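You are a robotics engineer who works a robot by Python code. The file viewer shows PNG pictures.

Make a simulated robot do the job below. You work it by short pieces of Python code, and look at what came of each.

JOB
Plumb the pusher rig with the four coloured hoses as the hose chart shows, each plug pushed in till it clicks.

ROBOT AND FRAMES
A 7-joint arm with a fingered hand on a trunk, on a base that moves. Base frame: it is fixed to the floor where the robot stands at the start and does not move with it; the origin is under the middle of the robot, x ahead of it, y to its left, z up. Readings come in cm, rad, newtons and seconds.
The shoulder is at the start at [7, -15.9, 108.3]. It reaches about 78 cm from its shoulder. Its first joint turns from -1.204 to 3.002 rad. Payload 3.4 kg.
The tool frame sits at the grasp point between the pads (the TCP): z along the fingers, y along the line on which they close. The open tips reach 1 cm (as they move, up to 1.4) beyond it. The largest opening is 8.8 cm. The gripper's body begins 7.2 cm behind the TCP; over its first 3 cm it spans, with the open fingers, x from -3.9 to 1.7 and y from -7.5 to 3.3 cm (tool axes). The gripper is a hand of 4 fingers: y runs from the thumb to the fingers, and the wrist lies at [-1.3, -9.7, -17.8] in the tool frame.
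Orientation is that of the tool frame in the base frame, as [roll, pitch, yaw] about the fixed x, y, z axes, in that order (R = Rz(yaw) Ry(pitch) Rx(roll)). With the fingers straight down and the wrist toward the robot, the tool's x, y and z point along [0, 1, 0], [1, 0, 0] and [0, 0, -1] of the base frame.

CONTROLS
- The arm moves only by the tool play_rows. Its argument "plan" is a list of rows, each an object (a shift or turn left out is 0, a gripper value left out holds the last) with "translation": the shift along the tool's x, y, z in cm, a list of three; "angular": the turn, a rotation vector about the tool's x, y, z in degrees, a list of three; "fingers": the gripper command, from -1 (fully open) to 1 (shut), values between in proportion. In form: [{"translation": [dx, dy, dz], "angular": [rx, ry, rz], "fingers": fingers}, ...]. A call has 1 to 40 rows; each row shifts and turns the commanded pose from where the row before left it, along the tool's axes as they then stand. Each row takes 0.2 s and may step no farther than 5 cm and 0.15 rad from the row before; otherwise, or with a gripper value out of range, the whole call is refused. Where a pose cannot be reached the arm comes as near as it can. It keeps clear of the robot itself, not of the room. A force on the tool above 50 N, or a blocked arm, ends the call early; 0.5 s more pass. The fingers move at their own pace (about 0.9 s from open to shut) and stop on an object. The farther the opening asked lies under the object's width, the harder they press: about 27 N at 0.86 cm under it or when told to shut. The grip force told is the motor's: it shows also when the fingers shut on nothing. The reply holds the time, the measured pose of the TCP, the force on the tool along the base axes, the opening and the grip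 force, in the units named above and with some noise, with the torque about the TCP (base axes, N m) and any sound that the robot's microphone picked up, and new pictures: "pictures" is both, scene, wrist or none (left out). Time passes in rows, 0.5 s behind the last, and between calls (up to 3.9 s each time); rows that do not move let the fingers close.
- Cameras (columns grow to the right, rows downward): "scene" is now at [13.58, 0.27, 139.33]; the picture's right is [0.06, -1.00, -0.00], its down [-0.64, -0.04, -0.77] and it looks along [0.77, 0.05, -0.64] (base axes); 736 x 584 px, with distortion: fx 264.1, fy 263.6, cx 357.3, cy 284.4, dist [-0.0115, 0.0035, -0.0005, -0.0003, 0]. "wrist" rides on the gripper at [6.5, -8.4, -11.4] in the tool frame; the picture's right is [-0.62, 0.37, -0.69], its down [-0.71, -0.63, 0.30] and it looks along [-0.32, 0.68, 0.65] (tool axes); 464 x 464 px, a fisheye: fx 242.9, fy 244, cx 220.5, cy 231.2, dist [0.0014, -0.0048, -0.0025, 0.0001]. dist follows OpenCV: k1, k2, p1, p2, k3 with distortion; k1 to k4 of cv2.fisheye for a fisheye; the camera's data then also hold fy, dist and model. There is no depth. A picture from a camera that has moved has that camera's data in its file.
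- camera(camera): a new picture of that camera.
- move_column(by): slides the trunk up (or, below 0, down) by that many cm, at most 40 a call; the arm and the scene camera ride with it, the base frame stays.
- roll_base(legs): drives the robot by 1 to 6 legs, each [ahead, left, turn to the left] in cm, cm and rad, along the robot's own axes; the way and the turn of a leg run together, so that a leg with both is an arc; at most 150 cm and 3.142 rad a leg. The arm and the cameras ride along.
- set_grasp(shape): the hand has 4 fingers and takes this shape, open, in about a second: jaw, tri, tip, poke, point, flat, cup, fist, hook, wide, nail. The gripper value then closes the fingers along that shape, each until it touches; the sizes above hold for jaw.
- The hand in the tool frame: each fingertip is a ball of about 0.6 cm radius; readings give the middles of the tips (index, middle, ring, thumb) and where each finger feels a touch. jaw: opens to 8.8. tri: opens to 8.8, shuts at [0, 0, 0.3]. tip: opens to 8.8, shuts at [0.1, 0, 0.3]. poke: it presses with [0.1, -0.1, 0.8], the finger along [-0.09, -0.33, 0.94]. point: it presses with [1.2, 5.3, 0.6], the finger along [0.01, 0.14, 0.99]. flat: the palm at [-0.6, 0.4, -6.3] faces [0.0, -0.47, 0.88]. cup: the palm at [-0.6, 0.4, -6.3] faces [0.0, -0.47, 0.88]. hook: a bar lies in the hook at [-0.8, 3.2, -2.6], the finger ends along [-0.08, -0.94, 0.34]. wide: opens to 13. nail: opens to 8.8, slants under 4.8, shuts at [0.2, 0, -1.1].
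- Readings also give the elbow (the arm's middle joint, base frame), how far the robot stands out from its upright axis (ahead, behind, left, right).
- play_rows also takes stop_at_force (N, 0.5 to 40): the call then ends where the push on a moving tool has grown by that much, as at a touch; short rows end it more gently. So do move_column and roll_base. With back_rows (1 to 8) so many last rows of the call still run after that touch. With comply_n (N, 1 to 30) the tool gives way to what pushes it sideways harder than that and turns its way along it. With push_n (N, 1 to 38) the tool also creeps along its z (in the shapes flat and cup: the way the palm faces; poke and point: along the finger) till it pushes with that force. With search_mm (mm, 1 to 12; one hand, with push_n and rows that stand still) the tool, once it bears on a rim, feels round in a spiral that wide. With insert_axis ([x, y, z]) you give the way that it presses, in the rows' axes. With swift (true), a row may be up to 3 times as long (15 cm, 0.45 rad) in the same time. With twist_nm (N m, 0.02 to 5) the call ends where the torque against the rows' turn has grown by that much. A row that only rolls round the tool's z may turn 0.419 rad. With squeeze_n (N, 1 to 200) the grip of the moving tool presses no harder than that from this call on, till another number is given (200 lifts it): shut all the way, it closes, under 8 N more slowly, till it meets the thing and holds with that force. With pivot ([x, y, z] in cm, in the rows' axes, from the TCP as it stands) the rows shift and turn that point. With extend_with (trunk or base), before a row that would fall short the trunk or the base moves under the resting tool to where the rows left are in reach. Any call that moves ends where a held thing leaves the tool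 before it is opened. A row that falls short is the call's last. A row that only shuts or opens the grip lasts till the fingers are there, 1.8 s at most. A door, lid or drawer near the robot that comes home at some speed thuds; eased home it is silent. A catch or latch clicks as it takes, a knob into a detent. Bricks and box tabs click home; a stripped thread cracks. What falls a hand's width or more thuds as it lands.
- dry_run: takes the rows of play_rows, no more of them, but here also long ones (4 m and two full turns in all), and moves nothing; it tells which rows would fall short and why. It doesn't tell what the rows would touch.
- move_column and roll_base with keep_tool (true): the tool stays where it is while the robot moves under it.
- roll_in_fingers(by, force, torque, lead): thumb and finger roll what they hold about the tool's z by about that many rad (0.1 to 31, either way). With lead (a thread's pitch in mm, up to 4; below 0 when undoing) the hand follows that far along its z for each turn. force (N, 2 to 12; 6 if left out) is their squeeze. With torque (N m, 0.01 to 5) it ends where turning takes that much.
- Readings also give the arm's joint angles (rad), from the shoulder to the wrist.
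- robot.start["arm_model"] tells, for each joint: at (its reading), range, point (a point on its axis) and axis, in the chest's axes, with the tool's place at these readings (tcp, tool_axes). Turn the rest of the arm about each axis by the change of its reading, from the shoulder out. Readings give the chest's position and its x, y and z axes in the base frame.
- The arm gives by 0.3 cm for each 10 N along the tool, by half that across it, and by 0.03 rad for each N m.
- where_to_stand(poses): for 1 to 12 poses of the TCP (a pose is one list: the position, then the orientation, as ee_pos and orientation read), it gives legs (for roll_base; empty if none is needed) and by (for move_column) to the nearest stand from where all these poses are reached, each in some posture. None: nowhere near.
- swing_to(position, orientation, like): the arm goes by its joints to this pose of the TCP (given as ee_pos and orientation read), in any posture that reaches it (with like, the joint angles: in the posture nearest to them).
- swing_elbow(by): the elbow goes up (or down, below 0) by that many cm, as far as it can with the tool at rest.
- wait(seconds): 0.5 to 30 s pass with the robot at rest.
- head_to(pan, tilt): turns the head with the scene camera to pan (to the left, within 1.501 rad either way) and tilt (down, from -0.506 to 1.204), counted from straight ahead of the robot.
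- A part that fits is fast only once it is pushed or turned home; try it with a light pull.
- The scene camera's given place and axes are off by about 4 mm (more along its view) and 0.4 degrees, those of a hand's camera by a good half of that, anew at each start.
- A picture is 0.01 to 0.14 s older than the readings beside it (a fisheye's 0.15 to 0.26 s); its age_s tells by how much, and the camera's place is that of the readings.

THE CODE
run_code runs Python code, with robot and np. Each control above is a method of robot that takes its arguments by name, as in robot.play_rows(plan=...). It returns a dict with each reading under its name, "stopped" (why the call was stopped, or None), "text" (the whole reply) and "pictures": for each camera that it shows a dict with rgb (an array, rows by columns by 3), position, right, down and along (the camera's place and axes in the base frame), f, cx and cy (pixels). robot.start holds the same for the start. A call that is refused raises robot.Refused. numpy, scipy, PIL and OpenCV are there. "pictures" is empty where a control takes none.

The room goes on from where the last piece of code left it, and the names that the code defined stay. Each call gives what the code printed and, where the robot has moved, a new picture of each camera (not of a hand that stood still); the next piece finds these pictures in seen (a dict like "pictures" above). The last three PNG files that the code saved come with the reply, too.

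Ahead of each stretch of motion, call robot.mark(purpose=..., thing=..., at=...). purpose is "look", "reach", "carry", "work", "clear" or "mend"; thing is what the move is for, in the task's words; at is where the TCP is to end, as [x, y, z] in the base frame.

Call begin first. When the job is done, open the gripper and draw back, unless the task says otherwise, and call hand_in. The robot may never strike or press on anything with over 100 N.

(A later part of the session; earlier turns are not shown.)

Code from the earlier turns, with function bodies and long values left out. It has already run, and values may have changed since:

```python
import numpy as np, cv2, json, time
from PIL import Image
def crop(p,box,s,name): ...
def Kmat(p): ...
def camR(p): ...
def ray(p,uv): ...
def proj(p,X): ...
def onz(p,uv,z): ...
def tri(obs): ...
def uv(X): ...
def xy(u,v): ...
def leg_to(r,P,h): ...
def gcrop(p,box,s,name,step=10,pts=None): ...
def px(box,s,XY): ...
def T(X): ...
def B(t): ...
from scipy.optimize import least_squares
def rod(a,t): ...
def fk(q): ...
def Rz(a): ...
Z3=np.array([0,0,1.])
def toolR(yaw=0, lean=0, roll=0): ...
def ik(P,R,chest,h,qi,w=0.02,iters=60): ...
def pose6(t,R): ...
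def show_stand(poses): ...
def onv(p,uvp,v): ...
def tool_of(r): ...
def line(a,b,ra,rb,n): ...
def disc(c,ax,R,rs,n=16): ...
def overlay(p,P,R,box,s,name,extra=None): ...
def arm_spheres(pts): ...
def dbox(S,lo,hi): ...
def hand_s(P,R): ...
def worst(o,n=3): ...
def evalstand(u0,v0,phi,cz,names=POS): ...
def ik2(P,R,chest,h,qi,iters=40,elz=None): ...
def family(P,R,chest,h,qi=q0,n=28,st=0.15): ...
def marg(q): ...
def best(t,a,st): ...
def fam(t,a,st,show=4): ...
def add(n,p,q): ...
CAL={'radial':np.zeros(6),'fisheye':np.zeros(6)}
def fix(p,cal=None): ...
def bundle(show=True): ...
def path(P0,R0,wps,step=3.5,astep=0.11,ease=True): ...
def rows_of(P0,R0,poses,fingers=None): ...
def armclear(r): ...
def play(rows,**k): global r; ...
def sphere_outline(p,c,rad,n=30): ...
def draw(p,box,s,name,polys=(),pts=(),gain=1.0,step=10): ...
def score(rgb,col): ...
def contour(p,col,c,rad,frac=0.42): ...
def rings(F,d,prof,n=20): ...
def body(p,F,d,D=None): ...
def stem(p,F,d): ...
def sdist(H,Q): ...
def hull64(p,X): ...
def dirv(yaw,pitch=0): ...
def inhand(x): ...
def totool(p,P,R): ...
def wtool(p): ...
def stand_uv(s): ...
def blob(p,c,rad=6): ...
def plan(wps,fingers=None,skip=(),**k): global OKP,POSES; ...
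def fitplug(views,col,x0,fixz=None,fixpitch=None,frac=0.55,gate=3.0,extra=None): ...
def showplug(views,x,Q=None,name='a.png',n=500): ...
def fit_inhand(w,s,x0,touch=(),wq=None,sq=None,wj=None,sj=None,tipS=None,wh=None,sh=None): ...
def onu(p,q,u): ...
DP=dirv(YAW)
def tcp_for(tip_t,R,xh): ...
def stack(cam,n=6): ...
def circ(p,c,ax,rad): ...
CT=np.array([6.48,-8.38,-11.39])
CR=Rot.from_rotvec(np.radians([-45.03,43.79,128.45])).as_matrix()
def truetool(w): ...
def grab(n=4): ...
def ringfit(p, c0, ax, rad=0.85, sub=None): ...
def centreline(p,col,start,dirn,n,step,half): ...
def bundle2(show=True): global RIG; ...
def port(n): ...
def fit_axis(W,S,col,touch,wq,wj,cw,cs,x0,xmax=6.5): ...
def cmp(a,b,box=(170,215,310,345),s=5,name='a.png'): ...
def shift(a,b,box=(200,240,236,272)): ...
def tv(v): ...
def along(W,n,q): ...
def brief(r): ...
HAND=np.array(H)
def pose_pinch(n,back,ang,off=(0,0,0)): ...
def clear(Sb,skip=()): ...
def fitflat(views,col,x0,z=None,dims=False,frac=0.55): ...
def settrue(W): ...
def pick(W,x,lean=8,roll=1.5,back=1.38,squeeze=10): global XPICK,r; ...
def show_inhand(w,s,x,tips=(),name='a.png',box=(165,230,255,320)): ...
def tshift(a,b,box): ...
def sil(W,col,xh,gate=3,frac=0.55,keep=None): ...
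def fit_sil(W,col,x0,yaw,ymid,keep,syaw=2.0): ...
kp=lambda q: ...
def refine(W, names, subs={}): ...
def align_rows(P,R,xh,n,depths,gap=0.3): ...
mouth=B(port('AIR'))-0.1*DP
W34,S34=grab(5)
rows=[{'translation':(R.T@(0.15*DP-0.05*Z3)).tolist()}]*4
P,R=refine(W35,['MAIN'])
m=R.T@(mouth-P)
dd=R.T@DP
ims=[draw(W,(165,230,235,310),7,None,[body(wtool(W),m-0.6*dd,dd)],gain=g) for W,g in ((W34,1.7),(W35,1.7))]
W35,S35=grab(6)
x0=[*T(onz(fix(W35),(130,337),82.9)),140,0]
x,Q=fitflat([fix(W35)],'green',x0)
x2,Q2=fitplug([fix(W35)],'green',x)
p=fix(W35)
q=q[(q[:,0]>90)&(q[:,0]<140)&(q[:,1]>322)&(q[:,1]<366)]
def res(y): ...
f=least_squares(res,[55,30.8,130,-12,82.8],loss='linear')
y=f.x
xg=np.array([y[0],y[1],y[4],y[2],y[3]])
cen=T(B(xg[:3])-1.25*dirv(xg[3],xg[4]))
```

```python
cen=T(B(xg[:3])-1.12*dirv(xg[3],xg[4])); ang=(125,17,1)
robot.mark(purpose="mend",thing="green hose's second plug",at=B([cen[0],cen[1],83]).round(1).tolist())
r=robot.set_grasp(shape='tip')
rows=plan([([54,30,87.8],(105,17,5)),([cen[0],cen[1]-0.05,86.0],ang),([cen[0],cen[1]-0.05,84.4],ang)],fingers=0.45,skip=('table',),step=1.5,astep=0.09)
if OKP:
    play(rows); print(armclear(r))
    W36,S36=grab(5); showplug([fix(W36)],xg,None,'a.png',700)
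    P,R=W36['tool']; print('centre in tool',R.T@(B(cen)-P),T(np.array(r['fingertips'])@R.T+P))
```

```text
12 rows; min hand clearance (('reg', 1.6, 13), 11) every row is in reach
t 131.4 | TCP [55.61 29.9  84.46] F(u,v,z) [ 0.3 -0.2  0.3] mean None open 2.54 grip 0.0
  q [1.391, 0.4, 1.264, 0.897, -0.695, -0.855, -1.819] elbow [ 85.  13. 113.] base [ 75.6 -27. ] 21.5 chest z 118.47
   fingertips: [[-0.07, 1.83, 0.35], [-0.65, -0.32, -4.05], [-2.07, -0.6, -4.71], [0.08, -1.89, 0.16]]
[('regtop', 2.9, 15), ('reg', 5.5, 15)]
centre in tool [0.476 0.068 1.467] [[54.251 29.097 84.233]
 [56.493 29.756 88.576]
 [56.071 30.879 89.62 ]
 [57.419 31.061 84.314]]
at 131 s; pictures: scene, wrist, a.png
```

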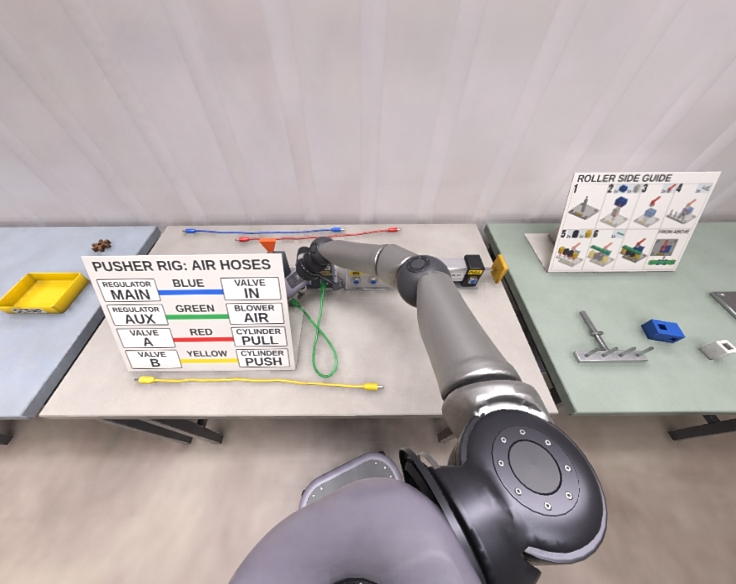

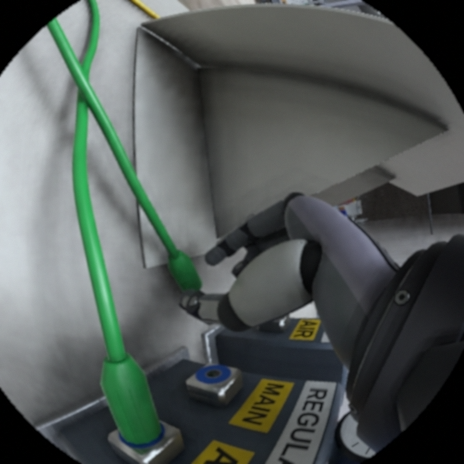

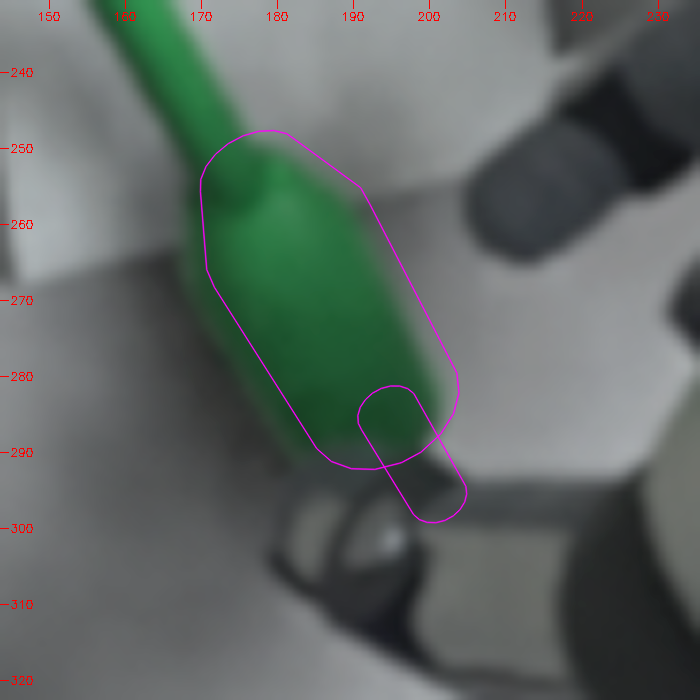

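```python
p=fix(W36); q=contour(p,'green',(184,272),30,0.55); q=q[(q[:,1]>256)&(q[:,1]<288)&(q[:,0]>160)&(q[:,0]<205)]
def res(y):
    F=B([y[0],y[1],82.78]); d=dirv(y[2],y[3])
    return np.r_[sdist(body(p,F,d),q),(proj(p,F-3.38*d)-[173.6,255])*2,(y[3]+10.5)*1.0]
y=least_squares(res,[55.1,30.9,130,-10.5]).x; print(y); xg=np.array([y[0],y[1],82.78,y[2],y[3]])
cen=B(xg[:3])-1.15*dirv(xg[3],xg[4]); P,R=W36['tool']; print(R.T@(cen-P))
Rg=toolR(xg[3]-3,17,1); c=cen.copy(); c[2]=83.6; print(worst(clear(hand_s(c-0.7*Z3,Rg),('table',)),2))
poses=path(P,R,[(c,Rg)],step=0.5,ease=False)+[(c-Z3*0.13*k,Rg) for k in range(1,9)]
play(rows_of(P,R,poses,0.45),stop_at_force=5)
play([{'fingers':1.0},{},{}],squeeze_n=13)
W37,S37=grab(3); draw(W37,(170,225,260,315),8,'a.png',gain=1.6);
```

```text
[ 55.443  30.865 128.382 -12.034]
[ 0.616 -0.245  1.375]
[('reg', 0.8, 12), ('regtop', 1.6, 0)]
t 133.5 | TCP [55.98 29.67 83.26] F(u,v,z) [1.2 0.8 3. ] mean None open 2.54 grip 0.1
  q [1.36, 0.393, 1.272, 0.866, -0.681, -0.86, -1.864] elbow [ 85.  13. 112.] base [ 75.6 -27. ] 21.5 chest z 118.47
   fingertips: [[0.05, 1.7, 0.27], [-0.65, -0.32, -4.05], [-2.07, -0.6, -4.71], [0.08, -1.89, 0.16]]
   touch: [[0.35, 1.92, 1.03], -, -, -]
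   stopped in row 8: the force on the tool changed by as much as was asked; the commanded pose now lies on the row's line, as far along as the tool got
t 135.2 | TCP [56.1  29.83 83.14] F(u,v,z) [ 0.5 -0.3  0.4] mean [-0.1 -0.1  1.1] open 1.2 grip 13.2
  q [1.363, 0.387, 1.267, 0.86, -0.682, -0.866, -1.857] elbow [ 85.  13. 112.] base [ 75.6 -27. ] 21.5 chest z 118.47
   fingertips: [[0.09, 1.0, 0.29], [-0.7, -0.31, -4.63], [-2.03, -0.58, -5.16], [0.03, -1.19, 0.15]]
   touch: [[0.03, 0.74, 0.28], -, -, [0.19, -0.81, 0.19]]
at 135 s; pictures: scene, wrist, a.png
```

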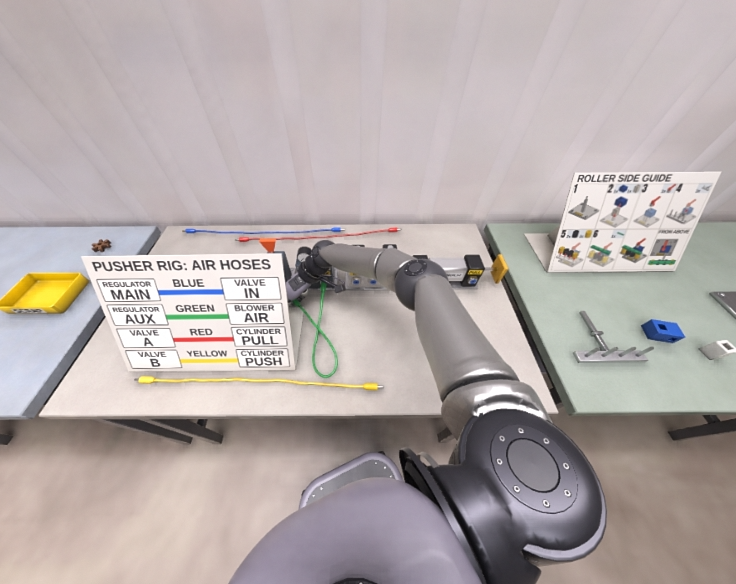

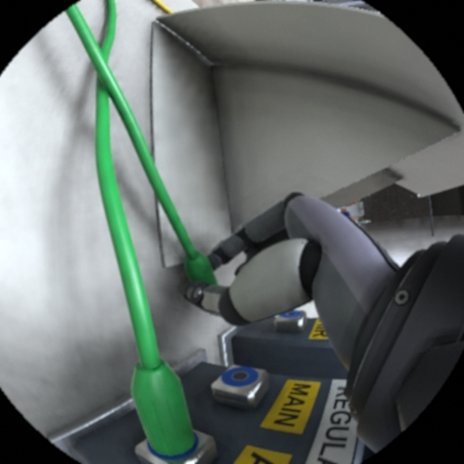

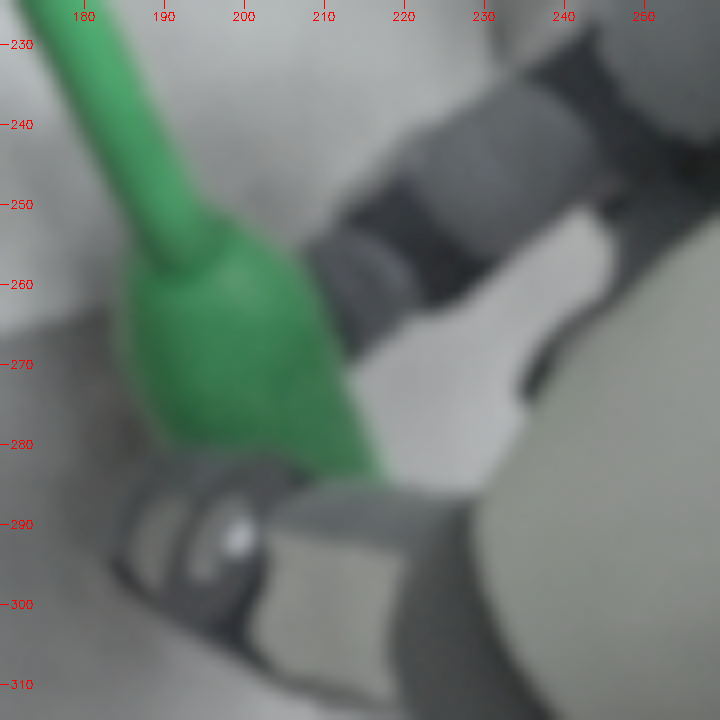

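```python
r=robot.wait(seconds=4); brief(r)
W38,S38=grab(3); print('plug shift px',shift(W37,W38,(180,242,216,280)))
cmp(W37,W38,(170,225,260,315),8)
```

```text
t 139.2 | TCP [56.1  29.83 83.14] F(u,v,z) [ 0.  -0.1  0.2] mean [ 0.1  0.1 -0.1] open 1.2 grip 12.7
  q [1.363, 0.387, 1.267, 0.86, -0.682, -0.866, -1.857] elbow [ 85.  13. 112.] base [ 75.6 -27. ] 21.5 chest z 118.47
   fingertips: [[0.09, 1.0, 0.29], [-0.7, -0.25, -4.84], [-2.1, -0.44, -5.47], [0.03, -1.19, 0.15]]
   touch: [[0.02, 0.64, 0.33], -, -, [0.09, -0.8, 0.25]]
plug shift px [-0.062  0.013]
at 139 s; pictures: scene, wrist, a.png
```

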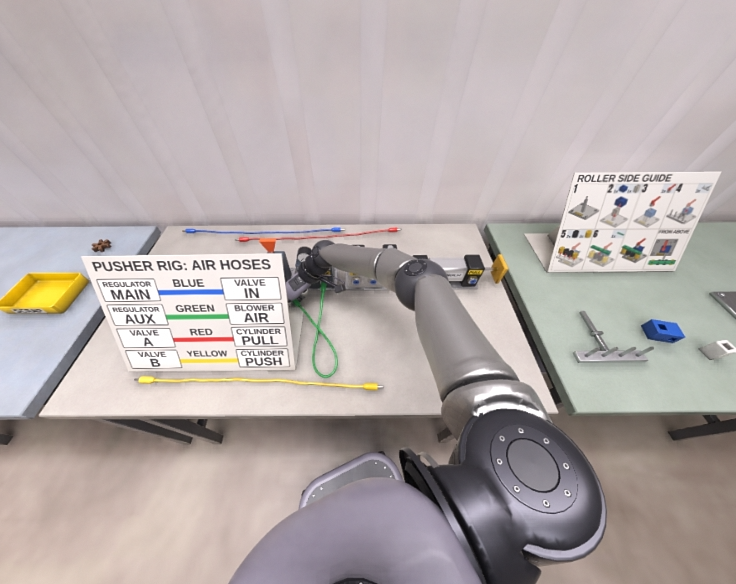

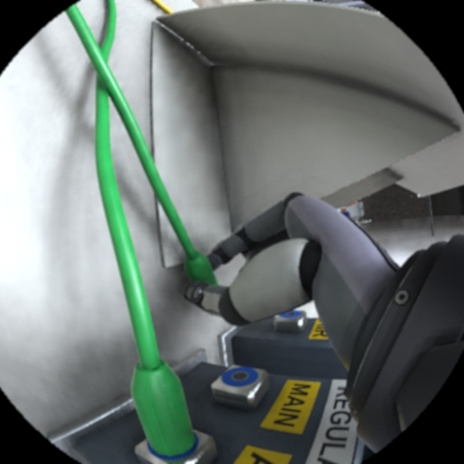

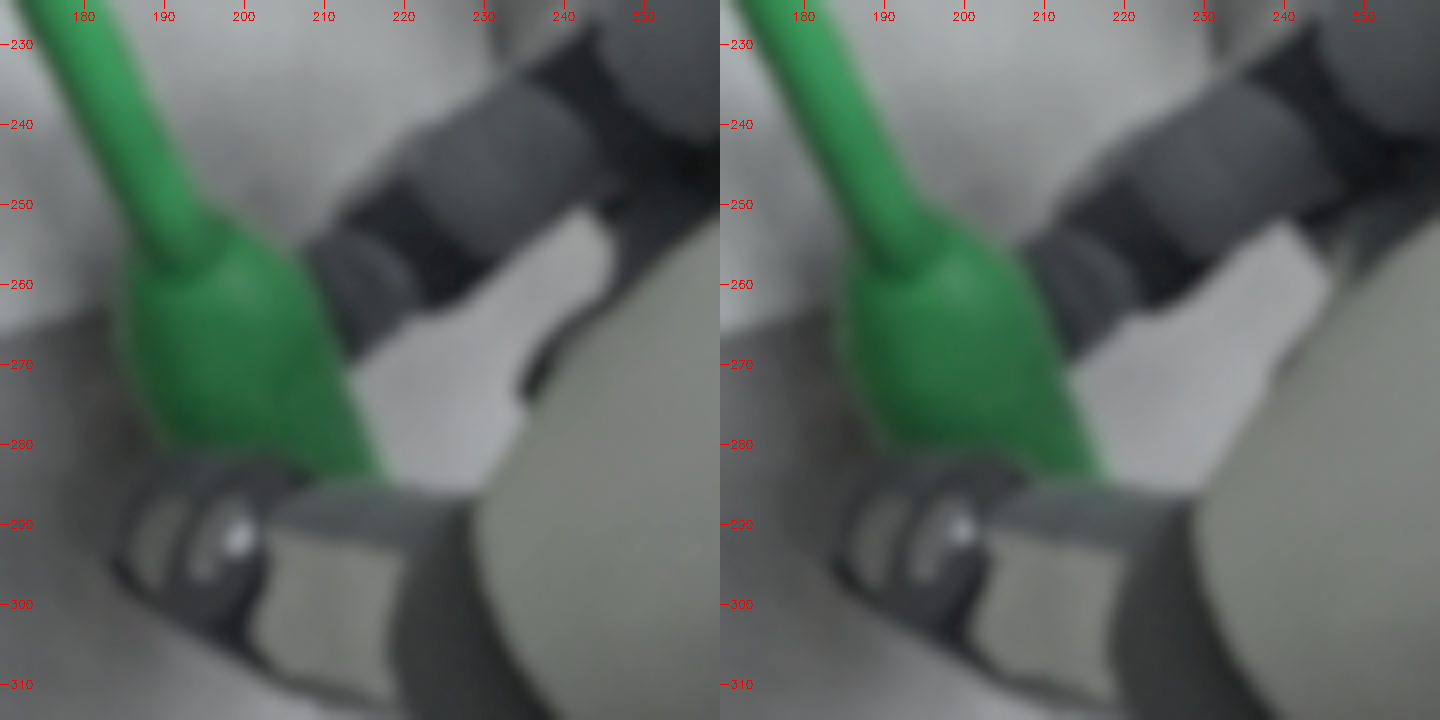

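```python
import time
print(r['text'])
from PIL import Image
Image.fromarray(W38['rgb'].astype(np.uint8)).resize((928,928),Image.LANCZOS).save('w.png')
Image.fromarray(S38['rgb'].astype(np.uint8)).resize((1472,1168),Image.LANCZOS).save('s.png')
```

```text
crop (p, box, s, name)
Kmat (p)
camR (p)
ray (p, uv)
proj (p, X)
onz (p, uv, z)
tri (obs)
uv (X)
xy (u, v)
leg_to (r, P, h)
stack (cam, n=6)
gcrop (p, box, s, name, step=10, pts=None)
px (box, s, XY)
T (X)
B (t)
least_squares (fun, x0, jac='2-point', bounds=(-inf, inf), method='trf', ftol=1e-08, xtol=1e-08, gtol=1e-08, x_scale=None, loss='linear', f_scale=1.0, diff_step=None, tr_solver=None, tr_options=None, jac_sparsity=None, max_nfev=None, verbose=0, args=(), kwargs=None, callback=None, workers=None)
rod (a, t)
fk (q)
Rz (a)
toolR (yaw=0, lean=0, roll=0)
ik (P, R, chest, h, qi, w=0.02, iters=60)
pose6 (t, R)
show_stand (poses)
onv (p, uvp, v)
tool_of (r)
line (a, b, ra, rb, n)
disc (c, ax, R, rs, n=16)
arm_spheres (pts)
overlay (p, P, R, box, s, name, extra=None)
dbox (S, lo, hi)
clear (Sb, skip=())
hand_s (P, R)
worst (o, n=3)
evalstand (u0, v0, phi, cz, names={'green': ([111.3, 48, 83.2], (10, 15, -10)), 'red': ([88, 63, 83.2], (8, 15, 0)), 'blue': ([66.7, 63.3, 83.2], (0, 15, 0)), 'yel': ([77, 5.4, 83.2], (-4, 15, 0)), 'AIR': ([48.5, 32.7, 86.6], (90, 15, 38)), 'MAIN': ([59.2, 32.7, 86.6], (90, 15, 0)), 'B': ([83.8, 32.7, 86.6], (90, 15, 0)), 'PULL': ([108.4, 32.7, 86.6], (90, 15, 0)), 'tail': ([100, 15, 83.2], (0, 15, 0))})
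ik2 (P, R, chest, h, qi, iters=40, elz=None)
family (P, R, chest, h, qi=array([ 2.539,  1.913,  1.185,  1.793, -1.693, -1.516, -0.096]), n=28, st=0.15)
marg (q)
best (t, a, st)
fam (t, a, st, show=4)
brief (r)
add (n, p, q)
fix (p, cal=None)
bundle (show=True)
path (P0, R0, wps, step=3.5, astep=0.11, ease=True)
rows_of (P0, R0, poses, fingers=None)
armclear (r)
play (rows, **k)
sphere_outline (p, c, rad, n=30)
draw (p, box, s, name, polys=(), pts=(), gain=1.0, step=10)
score (rgb, col)
contour (p, col, c, rad, frac=0.42)
rings (F, d, prof, n=20)
hull (p, X)
body (p, F, d, D=None)
stem (p, F, d)
sdist (H, Q)
hull64 (p, X)
dirv (yaw, pitch=0)
res (y)
inhand (x)
totool (p, P, R)
wtool (p)
stand_uv (s)
blob (p, c, rad=6)
_clear (Sb, skip=())
fitplug (views, col, x0, fixz=None, fixpitch=None, frac=0.55, gate=3.0, extra=None)
showplug (views, x, Q=None, name='a.png', n=500)
grab (n=4)
fit_inhand (w, s, x0, touch=(), wq=None, sq=None, wj=None, sj=None, tipS=None, wh=None, sh=None)
show_inhand (w, s, x, tips=(), name='a.png', box=(165, 230, 255, 320))
onu (p, q, u)
port (n)
tcp_for (tip_t, R, xh)
circ (p, c, ax, rad)
truetool (w)
ringfit (p, c0, ax, rad=0.85, sub=None)
centreline (p, col, start, dirn, n, step, half)
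bundle2 (show=True)
fit_axis (W, S, col, touch, wq, wj, cw, cs, x0, xmax=6.5)
cmp (a, b, box=(170, 215, 310, 345), s=5, name='a.png')
shift (a, b, box=(200, 240, 236, 272))
tv (v)
along (W, n, q)
pose_pinch (n, back, ang, off=(0, 0, 0))
fitflat (views, col, x0, z=None, dims=False, frac=0.55)
settrue (W)
pick (W, x, lean=8, roll=1.5, back=1.38, squeeze=10)
tshift (a, b, box)
sil (W, col, xh, gate=3, frac=0.55, keep=None)
fit_sil (W, col, x0, yaw, ymid, keep, syaw=2.0)
kp (q)
refine (W, names, subs={})
align_rows (P, R, xh, n, depths, gap=0.3)
time_s: 139.2
ee_pos: [100.87, -31.29, 83.14]
orientation: [3.123, 0.295, -1.972]
ft_force: [-0.1, -0.1, 0.2]
mean force: [0.08, -0.01, -0.14]
moment: [-0.02, 0.0, 0.01]
opening: 1.2
grip_force: 12.7
shape: tip
fingertips: [[0.09, 1.0, 0.29], [-0.7, -0.25, -4.84], [-2.1, -0.44, -5.47], [0.03, -1.19, 0.15]]
touch: [[0.02, 0.64, 0.33], -, -, [0.09, -0.8, 0.25]]
joint angles: [1.363, 0.387, 1.267, 0.86, -0.682, -0.866, -1.857]
elbow: [101.87, -64.91, 111.92]
trunk travel left (down, up): [-80.7, 3.3]
robot x, y, heading: [63.1, -77.96, 0.936]
stands out: [63.0, 25.1, 26.0, 31.1]
chest position: [62.97, -77.76, 118.47]
chest axes: [[0.5863, 0.8101, -0.0011], [-0.8101, 0.5863, 0.001], [0.0014, 0.0003, 1.0]]
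head pan, tilt: [-0.4, 0.899]
at 139 s; pictures: w.png, s.png
```

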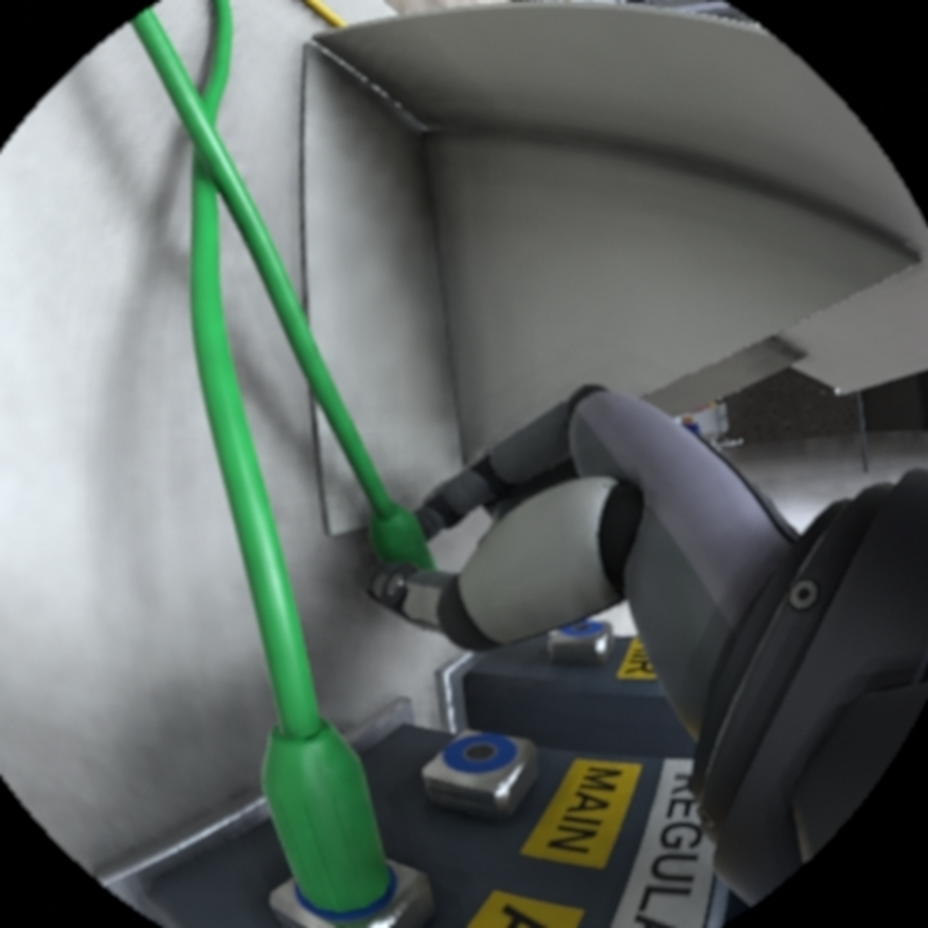

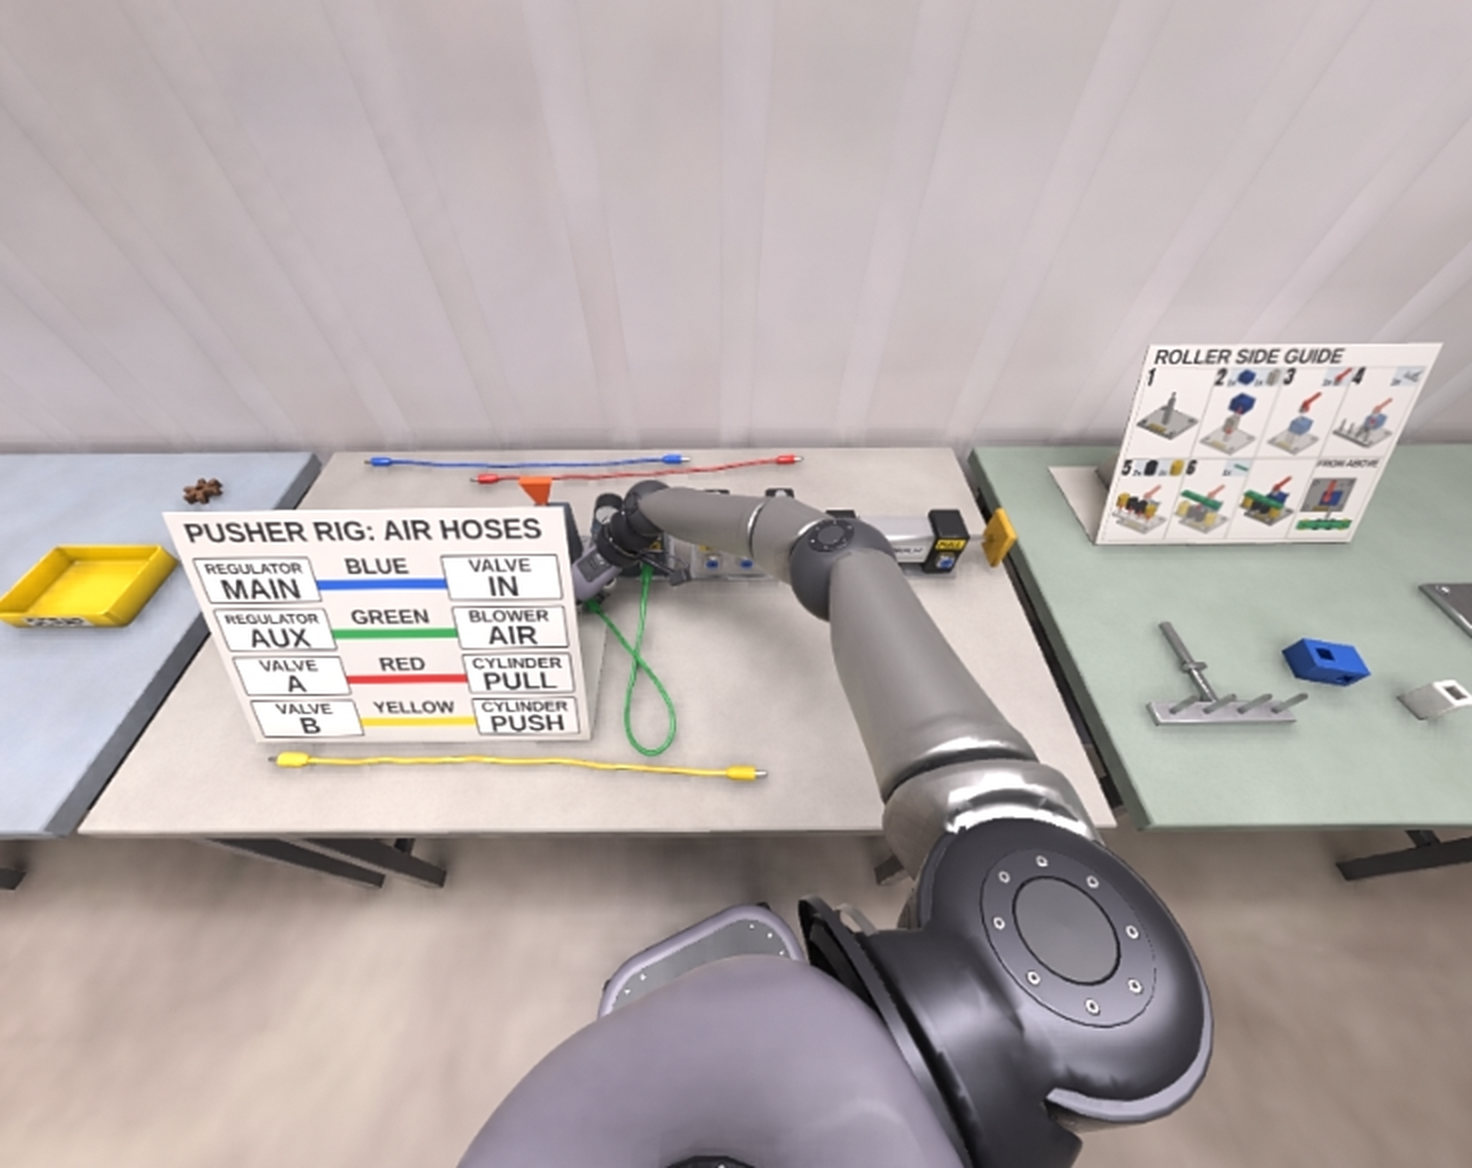

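```python
print(HAND.round(1).tolist())
print(robot.start['arm_model'])
print(CAL,CT,CR)
cmp(W38,W38,box=(165,230,255,320),s=8,name='a.png')
```

```text
[[-1.3, -9.7, -17.8, 3.7], [-1.3, -6.7, -13.8, 3.2], [1.5, -4.9, -11.4, 0.9], [1.3, -4.0, -12.0, 0.9], [0.7, -3.3, -12.6, 0.9], [-0.2, -2.8, -12.9, 0.9], [-1.3, -2.6, -13.1, 0.9], [-2.3, -2.8, -12.9, 0.9], [-3.2, -3.3, -12.6, 0.9], [-3.8, -4.0, -12.0, 0.9], [-4.1, -4.9, -11.4, 0.9], [-3.8, -5.7, -10.7, 0.9], [-3.2, -6.5, -10.2, 0.9], [-2.3, -6.9, -9.8, 0.9], [-1.3, -7.1, -9.7, 0.9], [-0.2, -6.9, -9.8, 0.9], [0.7, -6.5, -10.2, 0.9], [1.3, -5.7, -10.7, 0.9], [6.8, -9.3, -12.3, 1.6], [6.5, -9.0, -12.5, 0.8], [4.2, -8.5, -12.8, 0.8], [2.0, -8.0, -13.0, 0.8], [0.4, -3.0, -10.2, 1.3], [0.4, -2.0, -9.6, 1.3], [0.4, -1.0, -8.9, 1.3], [0.4, 0.0, -8.3, 1.3], [0.4, 1.0, -7.6, 1.3], [0.4, 2.0, -7.0, 1.3], [-1.1, -3.0, -10.2, 1.3], [-1.1, -2.0, -9.6, 1.3], [-1.1, -1.0, -8.9, 1.3], [-1.1, 0.0, -8.3, 1.3], [-1.1, 1.0, -7.6, 1.3], [-1.1, 2.0, -7.0, 1.3], [-2.6, -3.0, -10.2, 1.3], [-2.6, -2.0, -9.6, 1.3], [-2.6, -1.0, -8.9, 1.3], [-2.6, 0.0, -8.3, 1.3], [-2.6, 1.0, -7.6, 1.3], [-2.6, 2.0, -7.0, 1.3], [0.0, -2.6, -6.6, 1.3], [0.0, -2.6, -5.7, 1.3], [0.0, -2.6, -4.8, 1.4], [0.0, -2.4, -3.8, 0.8], [0.0, -2.1, -3.0, 0.8], [0.1, -1.7, -2.1, 0.8], [0.1, -1.4, -1.3, 0.8], [0.1, -1.3, -1.3, 0.7], [0.1, -0.8, -0.6, 0.6], [0.1, -0.4, 0.2, 0.6], [0.4, 2.4, -6.4, 0.8], [0.4, 2.3, -5.3, 0.8], [0.3, 2.2, -4.3, 0.8], [0.3, 2.1, -3.2, 0.8], [0.3, 2.1, -3.2, 0.8], [0.3, 1.6, -2.3, 0.7], [0.2, 1.2, -1.4, 0.7], [0.2, 1.2, -1.4, 0.6], [0.2, 0.8, -0.5, 0.6], [0.2, 0.4, 0.3, 0.6], [-1.0, 2.3, -6.4, 0.7], [-0.9, 2.4, -5.0, 0.7], [-0.8, 2.6, -3.6, 0.7], [-0.8, 2.6, -3.6, 0.7], [-0.8, 1.6, -3.4, 0.7], [-0.8, 0.6, -3.2, 0.7], [-2.4, 2.3, -6.4, 0.7], [-2.4, 2.4,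 -5.0, 0.7], [-2.4, 2.6, -3.6, 0.7], [-2.4, 2.6, -3.6, 0.7], [-2.4, 1.6, -3.4, 0.7], [-2.4, 0.6, -3.2, 0.7]]
{'at': [2.53945, 1.91288, 1.1849, 1.79333, -1.69332, -1.51599, -0.09564], 'range': [[-1.15192, 2.96706], [-0.40143, 2.56563], [-2.56563, 2.56563], [0.03491, 2.51327], [-2.86234, 2.86234], [-2.00713, 2.00713], [-3.00197, 3.00197]], 'point': [[7.02, -9.0, 0.04], [7.02, -15.67, 0.06], [5.42, -23.57, -2.25], [4.0, -42.92, -6.17], [11.71, -46.62, -1.43], [28.14, -48.49, 9.59], [31.45, -48.5, 5.2]], 'axis': [[0.0, -1.0, 0.002], [0.8241, -0.0011, -0.5665], [-0.19, -0.9426, -0.2745], [-0.5626, -0.1246, 0.8173], [0.8267, -0.094, 0.5547], [-0.0764, -0.9956, -0.0549], [0.6019, -0.0022, -0.7986]], 'slides': [False, False, False, False, False, False, False], 'tcp': [37.83, -47.28, -8.19], 'tool_axes': [[0.0002, 1.0, -0.0026], [1.0, -0.0002, 0.0001], [0.0001, -0.0026, -1.0]]}
{'radial': array([ 0.3  ,  0.438, -0.024, -0.016, -0.018,  0.396]), 'fisheye': array([ 0.   ,  0.005, -0.111,  0.272,  0.213,  0.185])} [  6.48  -8.38 -11.39] [[-0.62  -0.714 -0.324]
 [ 0.367 -0.63   0.684]
 [-0.693  0.305  0.653]]
at 139 s; pictures: a.png
```

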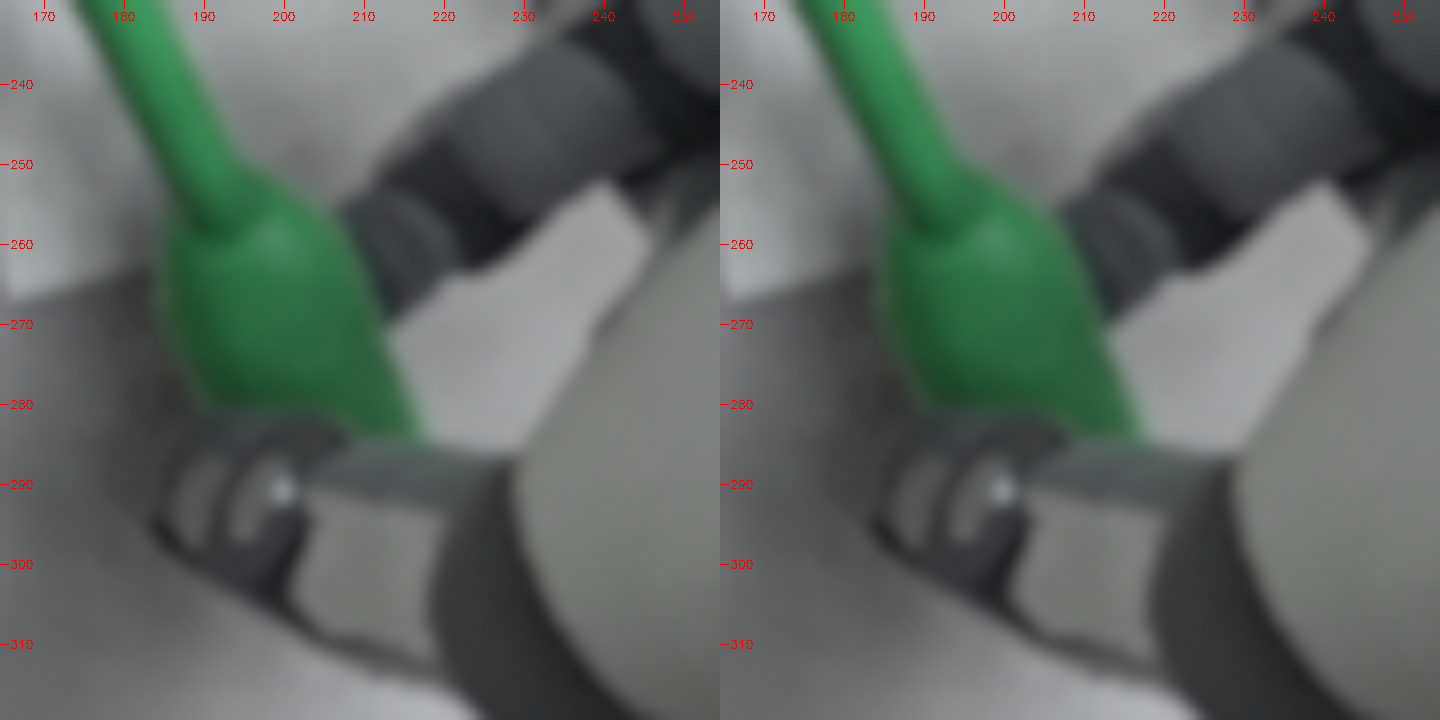

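```python
P,R=W38['tool']
F=R.T@(B([55.44,30.87,82.78])-P); d=R.T@dirv(128,-12); print(F,d)
xh=np.r_[F,np.degrees(np.arctan2(d[1],-d[0])),np.degrees(np.arctan2(d[2],-d[0]))]; print(xh)
pin=np.array([0.07,-0.07,0.28])
for lean in (10,15,20,25,29,35):
    out=[]
    for roll in (0,10,20,30,40):
        Rg=toolR(89.2,lean,roll); o=[]
        for back in (3.6,1.15):
            Pp=B(port('AIR'))-back*DP-Rg@pin
            o.append(worst(clear(hand_s(Pp,Rg),('table',)),1)[0])
        out.append(' '.join(f'{a[0][:5]}{a[1]:.1f}' for a in o))
    print(lean,' | '.join(out))
w=wtool(W38); F,d=inhand(xh)
draw(W38,(160,215,260,315),9,'a.png',[body(w,F,d),stem(w,F,d)],gain=1.3);
```

```text
[-1.03  -0.059  0.808] [-0.875  0.042  0.482]
[-1.03  -0.059  0.808  2.719 28.862]
10 chart1.1 blowe0.4 | fAIR2.6 blowe0.4 | fAIR2.6 blowe0.4 | fAIR2.4 reg0.3 | plugA0.3 reg-0.1
15 chart0.5 blowe0.8 | rib2.4 blowe0.8 | rib2.5 blowe0.8 | plugA2.3 blowe0.8 | plugA0.3 plugA-0.4
20 chart-0.5 fAIR0.8 | rib1.7 fAIR0.8 | rib1.9 fAIR0.8 | plugA2.1 fAIR0.8 | plugA0.8 plugA-1.0
25 chart-1.3 chart0.4 | rib1.1 fAIR0.8 | rib1.2 fAIR0.8 | rib1.8 plugA0.7 | plugA1.0 plugA-0.6
29 chart-1.7 chart-0.2 | rib0.5 fAIR0.8 | rib0.8 fAIR0.8 | rib1.4 plugA0.7 | plugA1.2 plugA0.1
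35 chart-1.8 chart-1.0 | rib-0.2 fAIR0.8 | rib0.0 fAIR0.8 | rib0.7 fAIR0.8 | plugA1.2 plugA0.7
at 139 s; pictures: a.png
```

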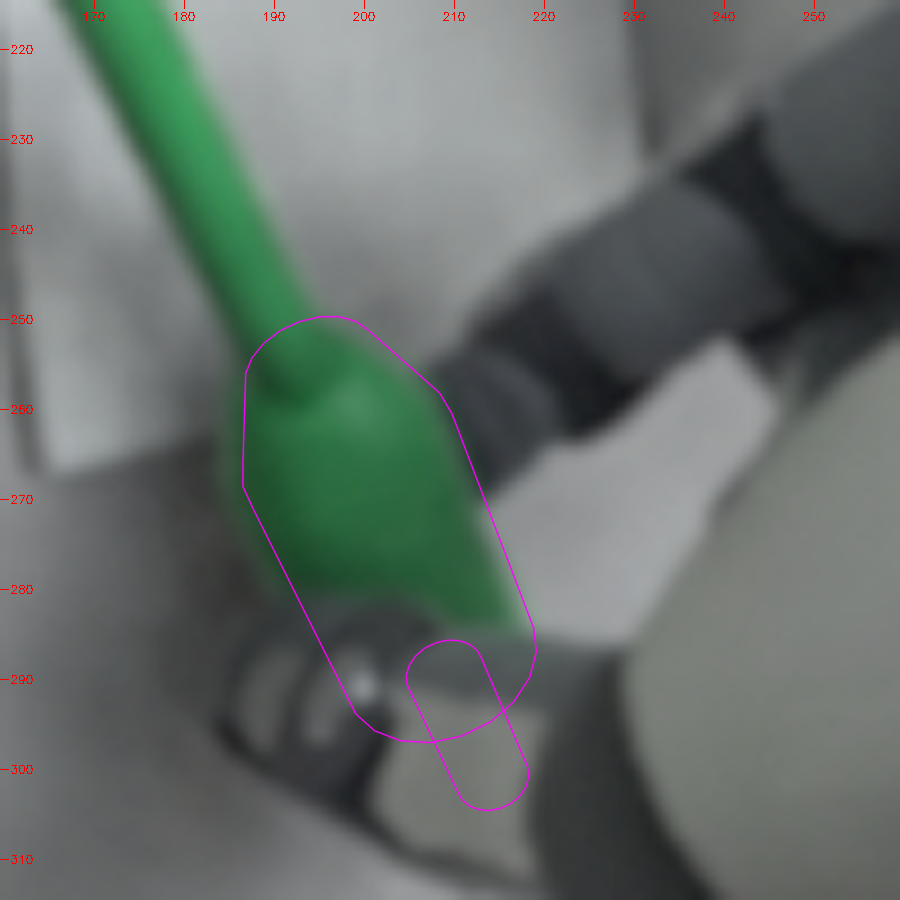

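```python
settrue(W38)
Rg=toolR(88,26,22); Pp=T(B(port('AIR'))-4.2*DP-Rg@pin)
P0=T(tool_of(r)[0])
rows=plan([(P0+[-0.2,0.1,1.6],(123,19,3)),(np.array([53.6,29.9,86.6]),(105,23,13)),(Pp,Rg)],skip=('table',),step=1.2,astep=0.08)
if OKP:
    robot.mark(purpose='carry',thing='green hose plug to blower AIR',at=B(Pp).tolist())
    play(rows,squeeze_n=10)
    W39,S39=grab()
    cmp(W38,W39,box=(160,215,260,325),s=7)
```

```text
12 rows; min hand clearance (('rib', 0.7, 27), 11) every row is in reach
t 142.1 | TCP [50.76 29.99 87.33] F(u,v,z) [ 0.3 -0.3 -0.9] mean None open 1.03 grip 9.9
  q [1.456, 0.527, 1.093, 1.41, -0.56, 0.166, -1.421] elbow [ 89.  13. 114.] base [ 75.6 -27. ] 21.5 chest z 118.47
   fingertips: [[-0.03, 1.14, 0.36], [-0.7, -0.25, -4.84], [-2.1, -0.44, -5.47], [0.16, -1.21, 0.23]]
   touch: [[0.01, 0.71, 0.3], -, -, [0.15, -0.86, 0.18]]
at 146 s; pictures: scene, wrist, a.png
```

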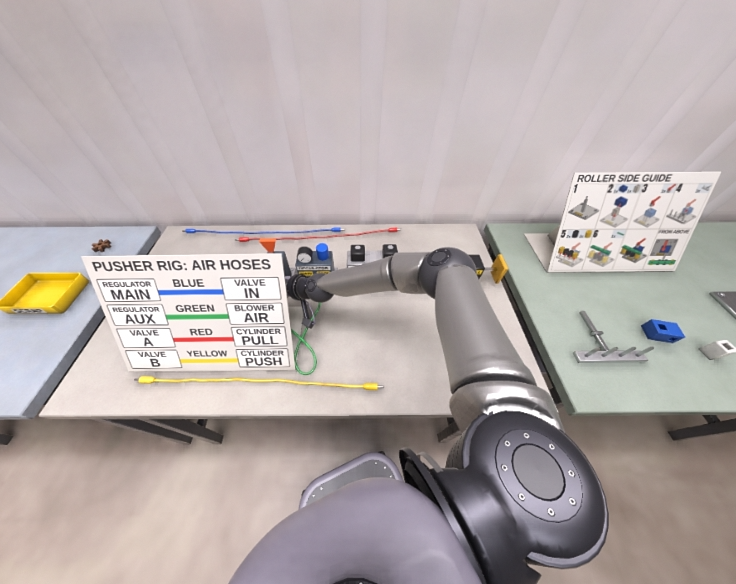

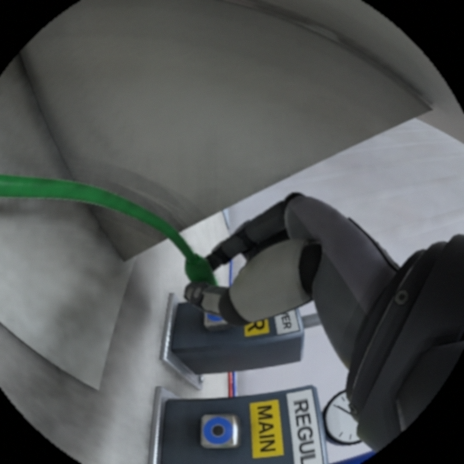

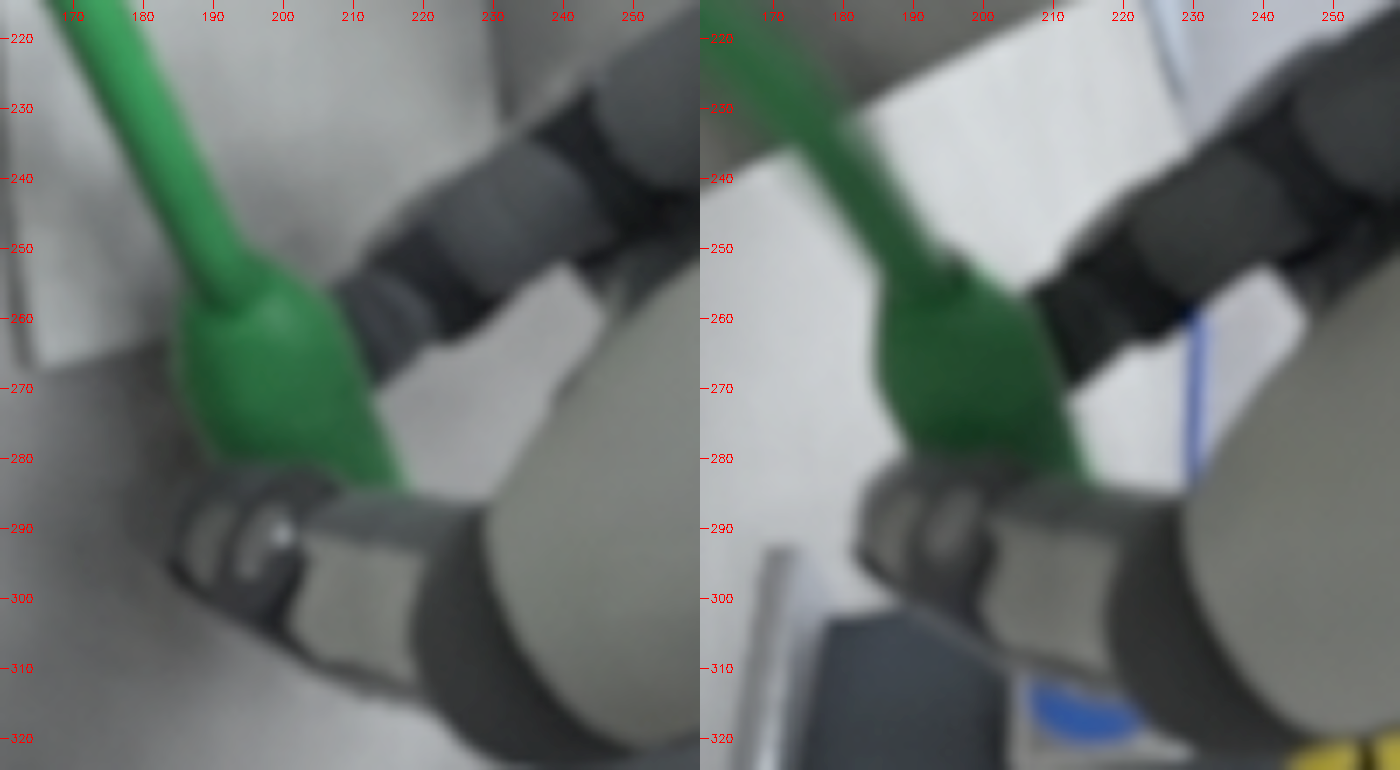

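```python
W39,S39=grab(5)
COL='green'
def track(W,x0,touch,keep=None,start=None):
    w=wtool(W); F,d=inhand(x0)
    q=sil(W,COL,x0,4,frac=0.5,keep=keep)
    s=proj(w,F-d*4.3); dr=proj(w,F-d*5)-s
    cw=centreline(W,COL,s,dr,14,2.5,8)
    return q,cw
keep=lambda q:(q[:,1]<277)|((q[:,0]>211)&(q[:,1]<282))
ims=[]
for W in (W38,W39):
    q,cw=track(W,xh,None,lambda q:keep(q)&(q[:,1]>256))
    ims.append(draw(W,(150,205,250,325),7,None,[],np.vstack([q,cw]),gain=1.3))
Image.fromarray(np.hstack(ims)).save('a.png')
for nm,bx in dict(thumbtip=(186,284,215,305),thumb=(215,288,245,315),index=(212,240,240,262)).items(): print(nm,tshift(W38,W39,bx))
for i in range(4):
    x=robot.camera(camera='wrist'); print(x.get('fingertips'),x.get('touch'))
```

```text
thumbtip [0.556 0.593]
thumb [-0.186  0.133]
index [-0.298  0.482]
None None
None None
None None
None None
at 158 s; pictures: a.png
```

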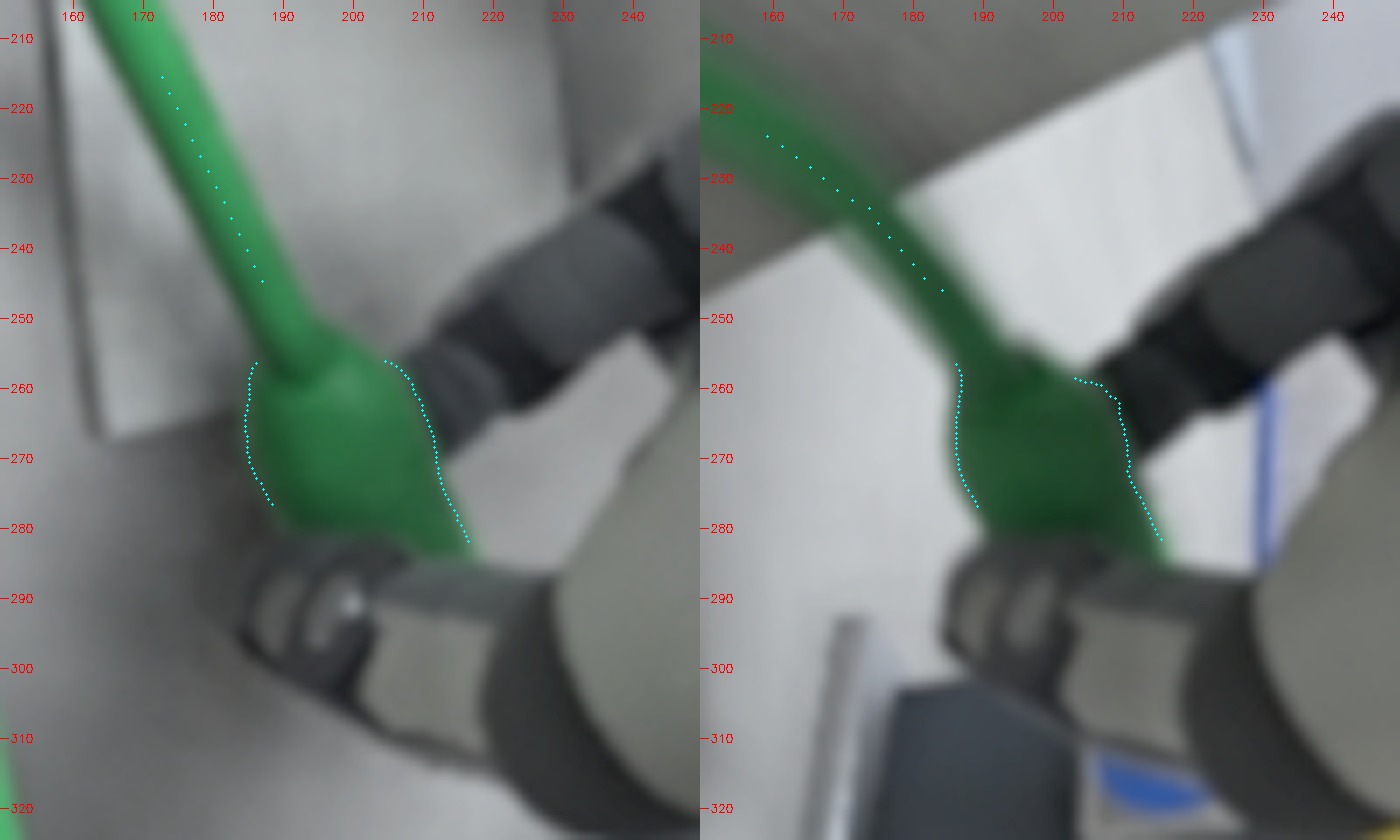

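```python
ps=[robot.camera(camera='wrist')['pictures']['wrist'] for i in range(4)]
Image.fromarray(np.hstack([draw(p,(150,205,250,325),4,None,gain=1.3) for p in ps])).save('a.png')
Image.fromarray(np.hstack([np.asarray(ps[0]['rgb']),np.asarray(ps[3]['rgb'])])).resize((1600,800),Image.LANCZOS).save('b.png')
S=stack('scene',3)
draw(S,(240,260,400,400),6,'c.png');
```

```text
at 166 s; pictures: a.png, b.png, c.png
```

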